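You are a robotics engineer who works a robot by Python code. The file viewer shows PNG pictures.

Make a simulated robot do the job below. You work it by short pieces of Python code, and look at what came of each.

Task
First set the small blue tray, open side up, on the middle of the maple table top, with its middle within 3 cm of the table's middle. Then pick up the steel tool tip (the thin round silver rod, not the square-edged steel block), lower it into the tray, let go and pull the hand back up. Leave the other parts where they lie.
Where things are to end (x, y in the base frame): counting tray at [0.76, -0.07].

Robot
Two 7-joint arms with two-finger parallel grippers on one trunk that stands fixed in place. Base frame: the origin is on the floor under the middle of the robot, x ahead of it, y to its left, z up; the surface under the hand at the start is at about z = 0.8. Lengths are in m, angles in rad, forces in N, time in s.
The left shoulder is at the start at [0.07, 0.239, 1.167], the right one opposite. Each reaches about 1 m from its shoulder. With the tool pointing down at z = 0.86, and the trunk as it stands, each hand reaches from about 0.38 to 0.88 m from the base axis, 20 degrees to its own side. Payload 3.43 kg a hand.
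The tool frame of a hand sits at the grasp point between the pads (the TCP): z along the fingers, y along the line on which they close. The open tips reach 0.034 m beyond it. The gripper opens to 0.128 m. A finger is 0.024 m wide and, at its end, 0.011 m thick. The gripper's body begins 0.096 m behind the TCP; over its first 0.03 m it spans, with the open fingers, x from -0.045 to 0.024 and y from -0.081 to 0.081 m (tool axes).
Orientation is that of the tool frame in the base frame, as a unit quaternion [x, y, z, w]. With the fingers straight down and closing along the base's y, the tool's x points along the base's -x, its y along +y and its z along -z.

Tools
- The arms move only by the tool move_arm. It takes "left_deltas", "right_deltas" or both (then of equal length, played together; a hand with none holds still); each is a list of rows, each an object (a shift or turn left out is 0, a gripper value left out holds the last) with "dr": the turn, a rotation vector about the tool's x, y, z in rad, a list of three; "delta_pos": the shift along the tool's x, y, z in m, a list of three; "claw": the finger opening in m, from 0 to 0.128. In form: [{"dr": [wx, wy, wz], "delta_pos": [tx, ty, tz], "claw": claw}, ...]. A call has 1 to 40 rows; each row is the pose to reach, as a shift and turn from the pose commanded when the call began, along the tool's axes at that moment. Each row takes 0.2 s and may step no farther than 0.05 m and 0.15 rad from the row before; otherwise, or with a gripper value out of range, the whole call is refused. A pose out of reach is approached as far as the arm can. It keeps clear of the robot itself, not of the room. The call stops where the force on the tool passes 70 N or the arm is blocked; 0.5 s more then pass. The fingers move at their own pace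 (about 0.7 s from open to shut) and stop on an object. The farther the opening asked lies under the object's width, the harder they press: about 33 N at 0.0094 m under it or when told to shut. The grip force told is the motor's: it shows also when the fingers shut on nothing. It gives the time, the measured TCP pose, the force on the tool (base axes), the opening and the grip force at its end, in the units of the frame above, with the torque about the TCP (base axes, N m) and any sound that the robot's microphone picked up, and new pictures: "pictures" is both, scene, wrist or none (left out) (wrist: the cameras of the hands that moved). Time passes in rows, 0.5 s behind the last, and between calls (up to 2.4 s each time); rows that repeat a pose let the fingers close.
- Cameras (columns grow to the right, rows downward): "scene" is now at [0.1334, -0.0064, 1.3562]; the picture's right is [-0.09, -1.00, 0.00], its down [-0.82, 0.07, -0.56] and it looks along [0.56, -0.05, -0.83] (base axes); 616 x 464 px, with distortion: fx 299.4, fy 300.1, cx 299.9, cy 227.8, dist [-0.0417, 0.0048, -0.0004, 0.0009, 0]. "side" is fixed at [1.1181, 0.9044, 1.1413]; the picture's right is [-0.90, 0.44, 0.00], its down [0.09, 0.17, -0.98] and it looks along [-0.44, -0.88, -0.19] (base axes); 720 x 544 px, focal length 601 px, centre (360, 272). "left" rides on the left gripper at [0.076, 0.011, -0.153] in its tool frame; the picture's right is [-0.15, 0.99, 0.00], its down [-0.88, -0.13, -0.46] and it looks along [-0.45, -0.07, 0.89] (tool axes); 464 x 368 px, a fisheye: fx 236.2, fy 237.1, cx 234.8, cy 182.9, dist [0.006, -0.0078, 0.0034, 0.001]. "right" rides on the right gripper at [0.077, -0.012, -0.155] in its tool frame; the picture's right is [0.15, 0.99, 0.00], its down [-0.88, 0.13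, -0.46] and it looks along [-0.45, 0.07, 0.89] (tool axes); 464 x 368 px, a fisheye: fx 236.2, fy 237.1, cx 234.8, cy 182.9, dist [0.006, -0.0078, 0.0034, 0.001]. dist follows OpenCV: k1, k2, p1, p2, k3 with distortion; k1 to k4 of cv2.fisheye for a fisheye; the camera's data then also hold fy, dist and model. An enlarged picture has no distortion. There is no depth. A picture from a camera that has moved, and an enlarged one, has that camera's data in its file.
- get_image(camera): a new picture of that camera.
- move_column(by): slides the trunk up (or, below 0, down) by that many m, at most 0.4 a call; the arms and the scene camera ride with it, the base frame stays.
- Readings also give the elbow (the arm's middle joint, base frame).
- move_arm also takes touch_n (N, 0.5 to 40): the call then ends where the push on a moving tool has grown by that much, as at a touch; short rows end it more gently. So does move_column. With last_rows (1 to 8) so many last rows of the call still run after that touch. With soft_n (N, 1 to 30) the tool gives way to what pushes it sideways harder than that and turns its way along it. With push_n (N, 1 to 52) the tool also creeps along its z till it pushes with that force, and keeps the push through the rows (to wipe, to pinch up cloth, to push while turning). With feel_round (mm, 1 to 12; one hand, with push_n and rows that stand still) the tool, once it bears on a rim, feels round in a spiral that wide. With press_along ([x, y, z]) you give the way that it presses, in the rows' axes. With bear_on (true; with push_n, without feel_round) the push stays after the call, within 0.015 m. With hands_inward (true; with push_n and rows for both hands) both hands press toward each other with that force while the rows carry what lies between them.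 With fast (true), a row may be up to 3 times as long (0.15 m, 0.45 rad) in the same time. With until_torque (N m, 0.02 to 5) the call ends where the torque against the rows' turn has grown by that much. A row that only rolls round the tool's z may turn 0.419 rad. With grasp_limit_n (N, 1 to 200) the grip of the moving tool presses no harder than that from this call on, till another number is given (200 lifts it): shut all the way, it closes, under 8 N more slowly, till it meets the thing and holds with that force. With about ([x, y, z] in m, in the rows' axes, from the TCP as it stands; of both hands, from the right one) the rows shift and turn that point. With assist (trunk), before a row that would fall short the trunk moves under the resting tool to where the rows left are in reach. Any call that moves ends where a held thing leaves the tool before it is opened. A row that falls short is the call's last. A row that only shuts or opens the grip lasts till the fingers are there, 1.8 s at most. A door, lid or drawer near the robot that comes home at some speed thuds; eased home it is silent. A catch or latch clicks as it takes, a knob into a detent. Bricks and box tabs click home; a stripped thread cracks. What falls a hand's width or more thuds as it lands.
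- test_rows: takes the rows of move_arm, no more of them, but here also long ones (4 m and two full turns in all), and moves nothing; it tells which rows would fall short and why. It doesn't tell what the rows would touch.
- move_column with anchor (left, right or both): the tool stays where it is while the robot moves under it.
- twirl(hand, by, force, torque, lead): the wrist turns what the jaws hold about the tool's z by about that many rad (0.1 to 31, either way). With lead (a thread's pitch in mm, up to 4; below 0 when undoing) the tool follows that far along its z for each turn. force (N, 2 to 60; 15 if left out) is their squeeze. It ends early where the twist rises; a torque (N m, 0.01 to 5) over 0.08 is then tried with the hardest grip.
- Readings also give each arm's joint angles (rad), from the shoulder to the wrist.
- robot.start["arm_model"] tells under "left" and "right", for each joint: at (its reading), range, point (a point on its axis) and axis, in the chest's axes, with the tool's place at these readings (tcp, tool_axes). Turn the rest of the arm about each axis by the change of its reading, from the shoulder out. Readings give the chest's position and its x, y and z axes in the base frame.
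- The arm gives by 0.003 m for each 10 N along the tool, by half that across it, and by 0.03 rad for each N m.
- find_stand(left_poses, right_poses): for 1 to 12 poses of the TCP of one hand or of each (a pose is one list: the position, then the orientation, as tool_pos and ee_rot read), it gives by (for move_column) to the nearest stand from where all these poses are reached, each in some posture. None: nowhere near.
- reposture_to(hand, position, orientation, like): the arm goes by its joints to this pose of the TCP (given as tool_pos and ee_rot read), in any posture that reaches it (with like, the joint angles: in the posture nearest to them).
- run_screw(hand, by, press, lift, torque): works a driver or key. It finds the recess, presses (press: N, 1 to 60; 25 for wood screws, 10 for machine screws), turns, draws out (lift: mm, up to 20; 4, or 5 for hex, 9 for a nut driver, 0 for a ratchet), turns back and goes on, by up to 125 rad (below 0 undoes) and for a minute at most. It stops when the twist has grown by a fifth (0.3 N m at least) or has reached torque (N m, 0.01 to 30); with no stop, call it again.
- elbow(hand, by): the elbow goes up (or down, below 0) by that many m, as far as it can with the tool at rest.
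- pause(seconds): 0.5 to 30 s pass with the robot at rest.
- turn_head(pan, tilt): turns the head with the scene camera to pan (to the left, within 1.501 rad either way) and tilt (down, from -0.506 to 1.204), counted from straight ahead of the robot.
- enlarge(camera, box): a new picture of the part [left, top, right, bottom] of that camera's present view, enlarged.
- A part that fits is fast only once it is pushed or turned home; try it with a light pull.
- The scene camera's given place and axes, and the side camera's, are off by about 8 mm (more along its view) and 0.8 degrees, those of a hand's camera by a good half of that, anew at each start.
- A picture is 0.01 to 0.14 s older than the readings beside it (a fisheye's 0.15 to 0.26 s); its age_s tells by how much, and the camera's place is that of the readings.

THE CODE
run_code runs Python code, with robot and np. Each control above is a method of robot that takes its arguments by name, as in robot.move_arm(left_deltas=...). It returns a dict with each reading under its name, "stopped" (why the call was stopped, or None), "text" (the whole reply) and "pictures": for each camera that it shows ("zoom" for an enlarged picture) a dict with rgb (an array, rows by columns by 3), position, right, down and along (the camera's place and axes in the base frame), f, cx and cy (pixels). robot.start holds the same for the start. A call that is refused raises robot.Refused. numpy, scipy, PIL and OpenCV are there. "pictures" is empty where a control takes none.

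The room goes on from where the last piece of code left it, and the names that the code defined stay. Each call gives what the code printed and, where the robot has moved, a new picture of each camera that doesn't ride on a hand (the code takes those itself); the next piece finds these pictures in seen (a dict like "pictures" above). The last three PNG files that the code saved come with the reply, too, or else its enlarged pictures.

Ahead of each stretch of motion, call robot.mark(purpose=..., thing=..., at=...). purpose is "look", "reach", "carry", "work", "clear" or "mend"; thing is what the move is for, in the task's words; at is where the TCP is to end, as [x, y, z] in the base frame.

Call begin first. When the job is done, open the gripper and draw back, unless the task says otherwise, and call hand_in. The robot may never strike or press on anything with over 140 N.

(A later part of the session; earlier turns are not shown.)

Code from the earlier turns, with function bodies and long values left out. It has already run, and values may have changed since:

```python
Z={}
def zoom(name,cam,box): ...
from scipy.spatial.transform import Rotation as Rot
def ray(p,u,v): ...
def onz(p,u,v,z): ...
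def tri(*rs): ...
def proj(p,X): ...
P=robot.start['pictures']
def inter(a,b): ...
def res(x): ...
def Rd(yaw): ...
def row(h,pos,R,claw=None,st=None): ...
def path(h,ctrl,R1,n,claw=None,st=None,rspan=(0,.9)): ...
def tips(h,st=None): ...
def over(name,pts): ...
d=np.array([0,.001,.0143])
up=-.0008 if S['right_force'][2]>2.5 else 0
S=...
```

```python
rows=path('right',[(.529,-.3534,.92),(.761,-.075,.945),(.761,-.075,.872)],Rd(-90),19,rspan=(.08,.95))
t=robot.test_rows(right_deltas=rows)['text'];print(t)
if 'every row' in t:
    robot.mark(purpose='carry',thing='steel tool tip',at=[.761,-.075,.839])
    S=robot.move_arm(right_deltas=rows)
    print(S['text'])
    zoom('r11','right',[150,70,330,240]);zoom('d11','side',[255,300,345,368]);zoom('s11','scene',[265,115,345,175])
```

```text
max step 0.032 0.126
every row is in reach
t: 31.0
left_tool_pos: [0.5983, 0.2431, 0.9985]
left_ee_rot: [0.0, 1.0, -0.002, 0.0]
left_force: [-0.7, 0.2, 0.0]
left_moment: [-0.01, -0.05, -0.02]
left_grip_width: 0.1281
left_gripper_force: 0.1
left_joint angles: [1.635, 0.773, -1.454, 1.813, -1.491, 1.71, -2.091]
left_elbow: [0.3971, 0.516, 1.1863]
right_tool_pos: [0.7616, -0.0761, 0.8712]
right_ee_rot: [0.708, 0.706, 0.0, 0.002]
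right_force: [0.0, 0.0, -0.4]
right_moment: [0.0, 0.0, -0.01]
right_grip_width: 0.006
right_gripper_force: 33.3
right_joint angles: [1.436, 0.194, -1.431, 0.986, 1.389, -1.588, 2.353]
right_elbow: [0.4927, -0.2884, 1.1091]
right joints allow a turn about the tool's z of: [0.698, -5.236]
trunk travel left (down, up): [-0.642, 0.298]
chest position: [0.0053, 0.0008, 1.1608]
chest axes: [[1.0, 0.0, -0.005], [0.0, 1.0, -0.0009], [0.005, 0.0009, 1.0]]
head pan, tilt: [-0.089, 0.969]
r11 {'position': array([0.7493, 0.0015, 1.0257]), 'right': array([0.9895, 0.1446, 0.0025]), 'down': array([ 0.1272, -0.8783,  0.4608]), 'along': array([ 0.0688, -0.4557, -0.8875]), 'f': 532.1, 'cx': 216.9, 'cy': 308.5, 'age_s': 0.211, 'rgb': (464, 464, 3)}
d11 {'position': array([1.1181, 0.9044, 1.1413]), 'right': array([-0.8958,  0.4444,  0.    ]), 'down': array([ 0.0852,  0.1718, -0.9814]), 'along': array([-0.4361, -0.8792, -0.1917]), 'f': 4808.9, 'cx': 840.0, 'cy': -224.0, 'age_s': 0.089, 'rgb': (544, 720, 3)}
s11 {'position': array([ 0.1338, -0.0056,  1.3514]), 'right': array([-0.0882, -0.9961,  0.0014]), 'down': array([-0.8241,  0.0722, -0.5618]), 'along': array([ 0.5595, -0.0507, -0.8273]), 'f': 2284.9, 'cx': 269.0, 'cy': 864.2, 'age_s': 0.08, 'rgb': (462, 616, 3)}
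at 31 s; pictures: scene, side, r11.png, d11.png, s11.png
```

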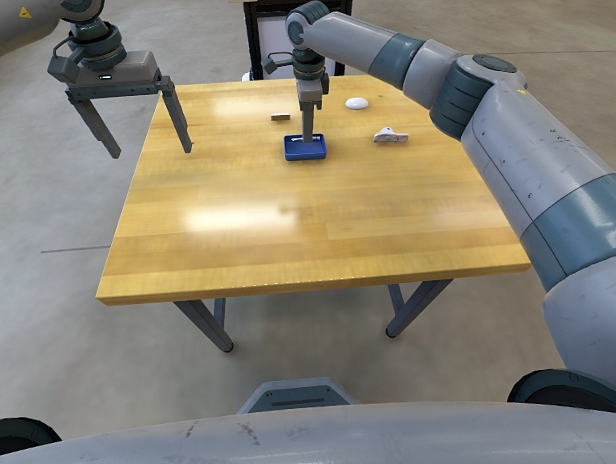

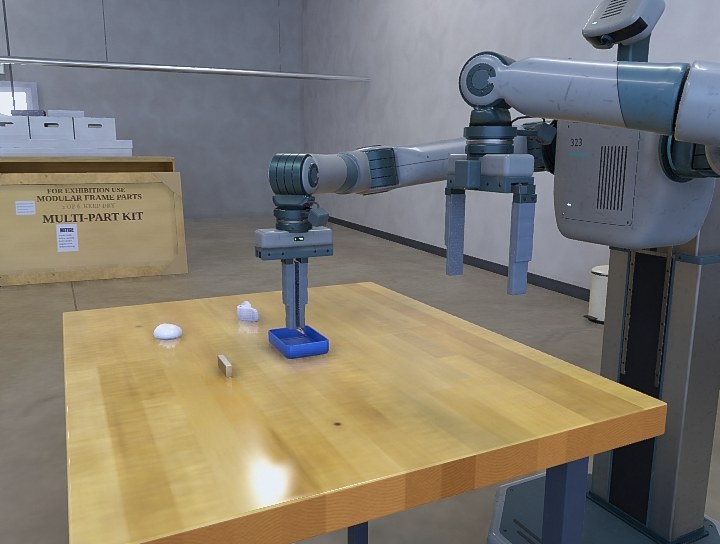

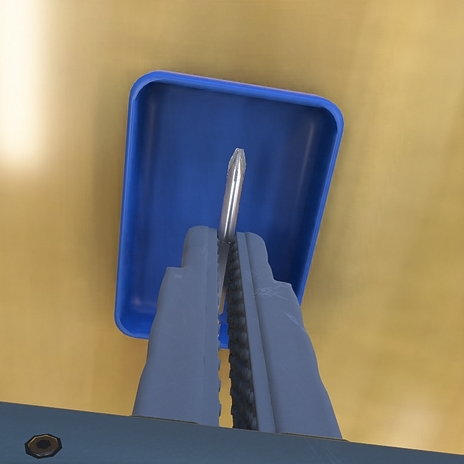

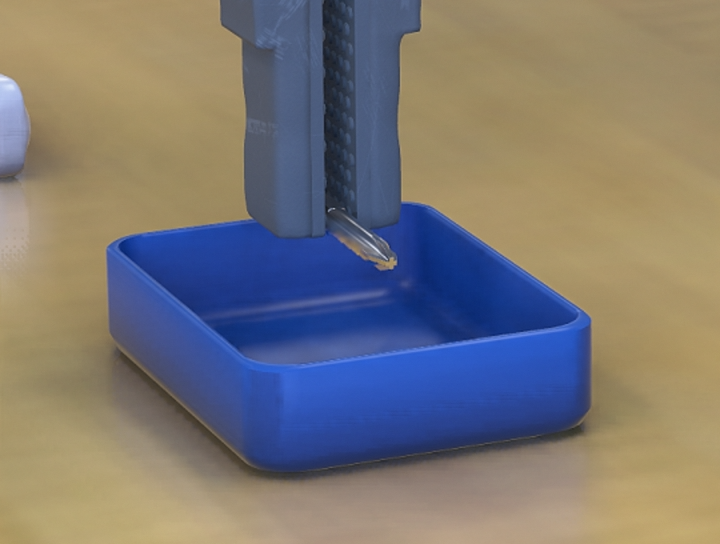

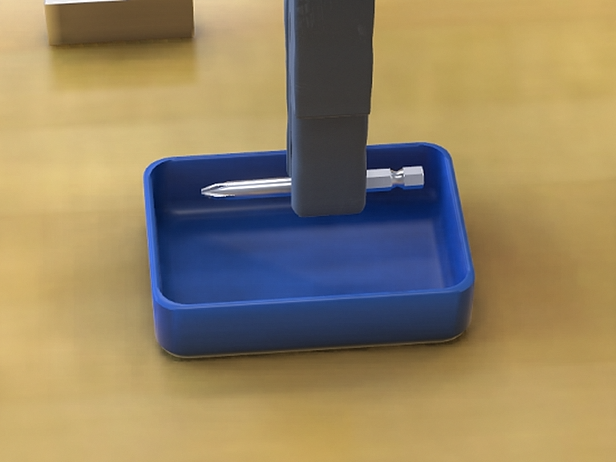

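```python
rows=[{'delta_pos':[x,0,z]} for x,z in[(.001,.005),(.002,.010),(.003,.015),(.003,.020),(.003,.025),(.003,.029),(.003,.0315),(.003,.033),(.003,.0345),(.003,.036)]]
S=robot.move_arm(right_deltas=rows,touch_n=2)
print(S['text'])
zoom('r12','right',[150,70,330,240]);zoom('d12','side',[255,300,345,368]);zoom('s12','scene',[265,115,345,175])
```

```text
t: 33.5
left_tool_pos: [0.5983, 0.2431, 0.9985]
left_ee_rot: [0.0, 1.0, -0.002, 0.0]
left_force: [-0.4, -0.4, 0.7]
left_moment: [0.01, 0.0, -0.01]
left_grip_width: 0.1281
left_gripper_force: 0.0
left_joint angles: [1.635, 0.773, -1.454, 1.813, -1.491, 1.71, -2.093]
left_elbow: [0.4001, 0.5119, 1.1872]
right_tool_pos: [0.7616, -0.0732, 0.8385]
right_ee_rot: [0.708, 0.706, 0.0, 0.002]
right_force: [-0.3, -0.9, 0.2]
right_moment: [0.03, 0.0, 0.0]
right_grip_width: 0.006
right_gripper_force: 33.5
right_joint angles: [1.393, 0.18, -1.433, 0.956, 1.36, -1.552, 2.339]
right_elbow: [0.4904, -0.2819, 1.0871]
right joints allow a turn about the tool's z of: [0.698, -5.236]
trunk travel left (down, up): [-0.642, 0.298]
chest position: [0.0051, 0.0008, 1.1608]
chest axes: [[1.0, 0.0, -0.0048], [0.0, 1.0, -0.001], [0.0048, 0.001, 1.0]]
head pan, tilt: [-0.089, 0.969]
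stopped in row 10 (right hand): the force on the tool changed by as much as was asked; the commanded pose now lies on the row's line, as far along as the tool got
r12 {'position': array([0.7488, 0.0041, 0.9941]), 'right': array([0.9893, 0.1458, 0.0034]), 'down': array([ 0.1281, -0.8795,  0.4584]), 'along': array([ 0.0698, -0.4531, -0.8888]), 'f': 532.1, 'cx': 216.9, 'cy': 308.5, 'age_s': 0.192, 'rgb': (464, 464, 3)}
d12 {'position': array([1.1181, 0.9044, 1.1413]), 'right': array([-0.8958,  0.4444,  0.    ]), 'down': array([ 0.0852,  0.1718, -0.9814]), 'along': array([-0.4361, -0.8792, -0.1917]), 'f': 4808.9, 'cx': 840.0, 'cy': -224.0, 'age_s': 0.071, 'rgb': (544, 720, 3)}
s12 {'position': array([ 0.1336, -0.0055,  1.3514]), 'right': array([-0.0882, -0.9961,  0.0014]), 'down': array([-0.824 ,  0.0722, -0.562 ]), 'along': array([ 0.5597, -0.0507, -0.8272]), 'f': 2284.9, 'cx': 269.0, 'cy': 864.2, 'age_s': 0.095, 'rgb': (462, 616, 3)}
at 34 s; pictures: scene, side, r12.png, d12.png, s12.png
```

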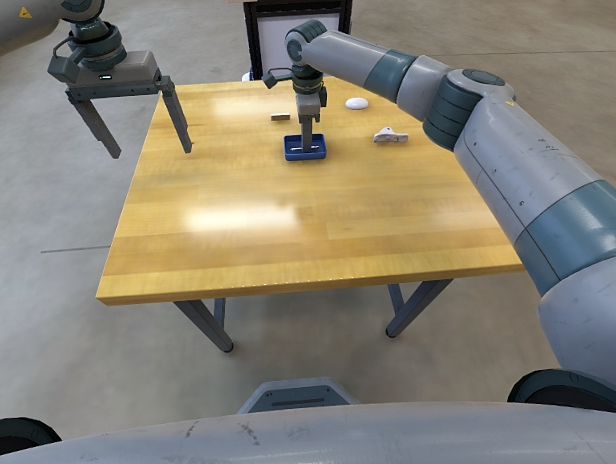

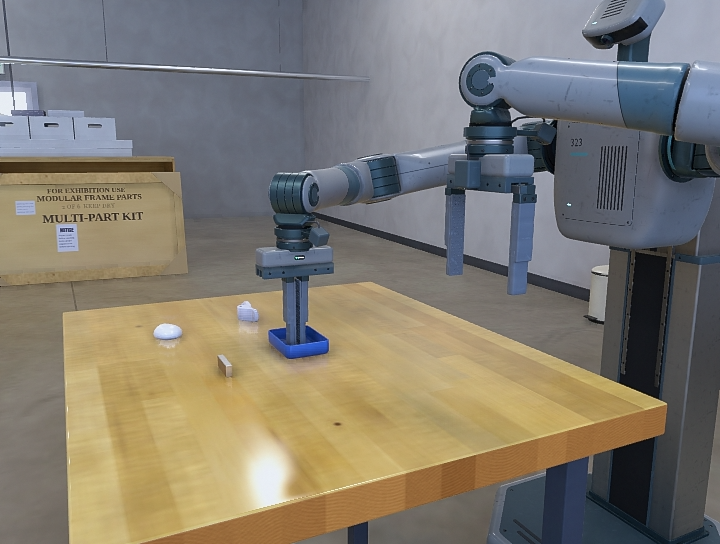

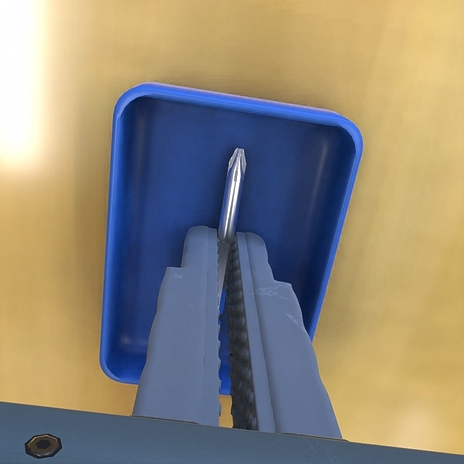

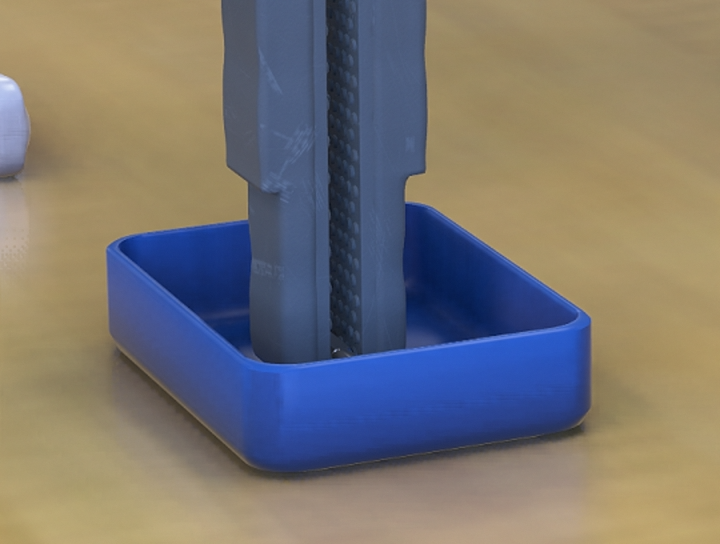

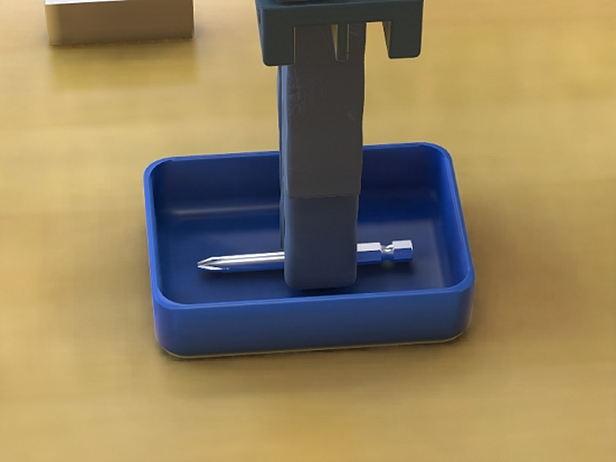

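```python
robot.mark(purpose='clear',thing='steel tool tip',at=[.7616,-.0732,1.0])
rows=path('right',[(.7616,-.0732,1.0)],Rot.from_quat(S['right_ee_rot']),9,claw=.026)
for r in rows:
    if r['delta_pos'][2]<-.085: r['claw']=.08
S=robot.move_arm(right_deltas=[{'claw':.026}]+rows)
print(S['text'])
zoom('r13','right',[170,60,300,190]);zoom('d13','side',[255,300,345,368]);zoom('s13','scene',[265,115,345,175])
```

```text
max step 0.027 0.0
t: 36.2
left_tool_pos: [0.5983, 0.243, 0.9986]
left_ee_rot: [0.0, 1.0, -0.002, 0.0]
left_force: [0.0, -0.3, -0.3]
left_moment: [-0.02, -0.02, 0.01]
left_grip_width: 0.1281
left_gripper_force: 0.0
left_joint angles: [1.637, 0.771, -1.454, 1.812, -1.487, 1.714, -2.091]
left_elbow: [0.4001, 0.5119, 1.1872]
right_tool_pos: [0.7621, -0.0748, 1.0015]
right_ee_rot: [0.708, 0.706, -0.001, 0.003]
right_force: [0.2, 0.8, -0.4]
right_moment: [0.0, 0.01, -0.04]
right_grip_width: 0.0801
right_gripper_force: 0.0
right_joint angles: [1.599, 0.178, -1.356, 0.963, 1.457, -1.765, 2.347]
right_elbow: [0.495, -0.2857, 1.1777]
right joints allow a turn about the tool's z of: [0.698, -5.236]
trunk travel left (down, up): [-0.642, 0.298]
chest position: [0.0066, 0.0017, 1.1591]
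chest axes: [[1.0, 0.0, -0.0049], [0.0, 1.0, -0.0009], [0.0049, 0.0009, 1.0]]
head pan, tilt: [-0.089, 0.969]
r13 {'position': array([0.7497, 0.0034, 1.1575]), 'right': array([0.9893, 0.1459, 0.0009]), 'down': array([ 0.1292, -0.8784,  0.4602]), 'along': array([ 0.0679, -0.4552, -0.8878]), 'f': 745.3, 'cx': 231.0, 'cy': 438.9, 'age_s': 0.2, 'rgb': (464, 464, 3)}
d13 {'position': array([1.1181, 0.9044, 1.1413]), 'right': array([-0.8958,  0.4444,  0.    ]), 'down': array([ 0.0852,  0.1718, -0.9814]), 'along': array([-0.4361, -0.8792, -0.1917]), 'f': 4808.9, 'cx': 840.0, 'cy': -224.0, 'age_s': 0.078, 'rgb': (544, 720, 3)}
s13 {'position': array([ 0.1338, -0.0056,  1.3494]), 'right': array([-0.0882, -0.9961,  0.0013]), 'down': array([-0.8241,  0.0722, -0.5619]), 'along': array([ 0.5596, -0.0507, -0.8272]), 'f': 2284.9, 'cx': 269.0, 'cy': 864.2, 'age_s': 0.07, 'rgb': (462, 616, 3)}
at 36 s; pictures: scene, side, r13.png, d13.png, s13.png
```

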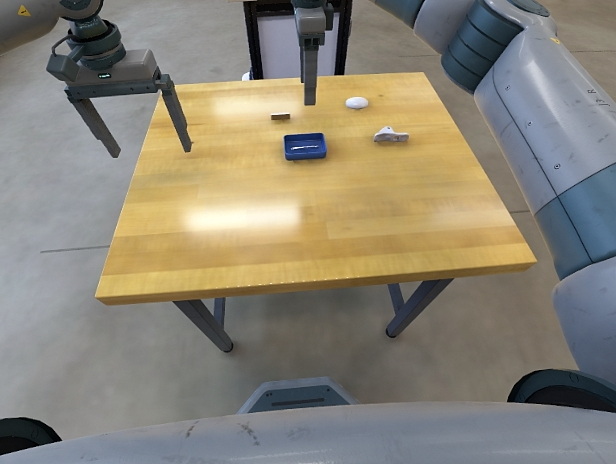

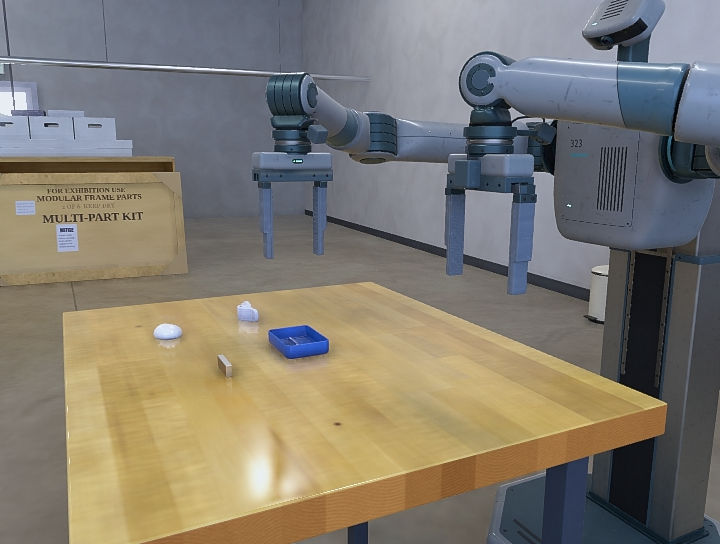

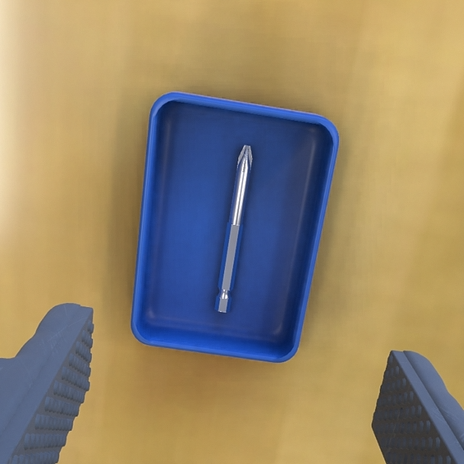

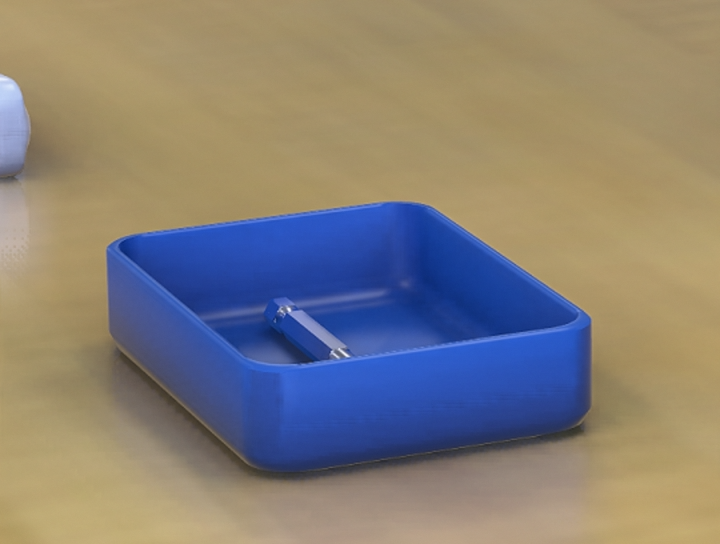

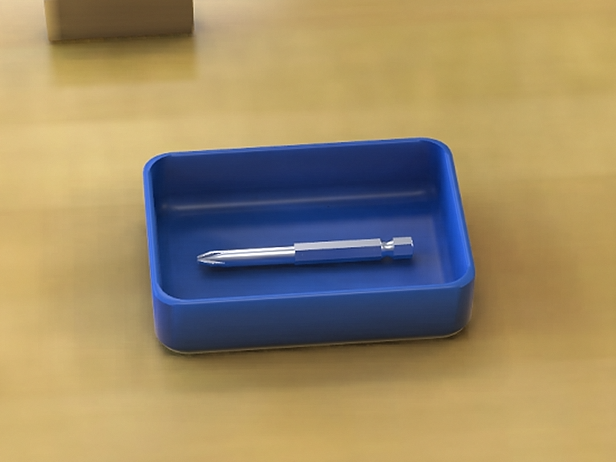

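```python
e=dict(xp=[(168,152),(425,138)],ym=[(451,155),(475,268)],xm=[(175,304),(455,288)],yp=[(143,172),(152,285)])
tc=np.mean([onz(Z['s13'],*inter(e[a],e[b]),.825) for a in('xm','xp') for b in('ym','yp')],0)
mc=np.mean([onz(P['scene'],*uv,.8) for uv in [(97,297),(534,263),(422,74),(163,88)]],0)
print(tc,mc,np.linalg.norm((tc-mc)[:2]))
```

```text
[ 0.7545 -0.0739  0.825 ] [ 0.7496 -0.0779  0.8   ] 0.006347863583648796
at 36 s; pictures: none, as the robot has not moved
```

Request:
hand_in()

```text
Handed in.
```

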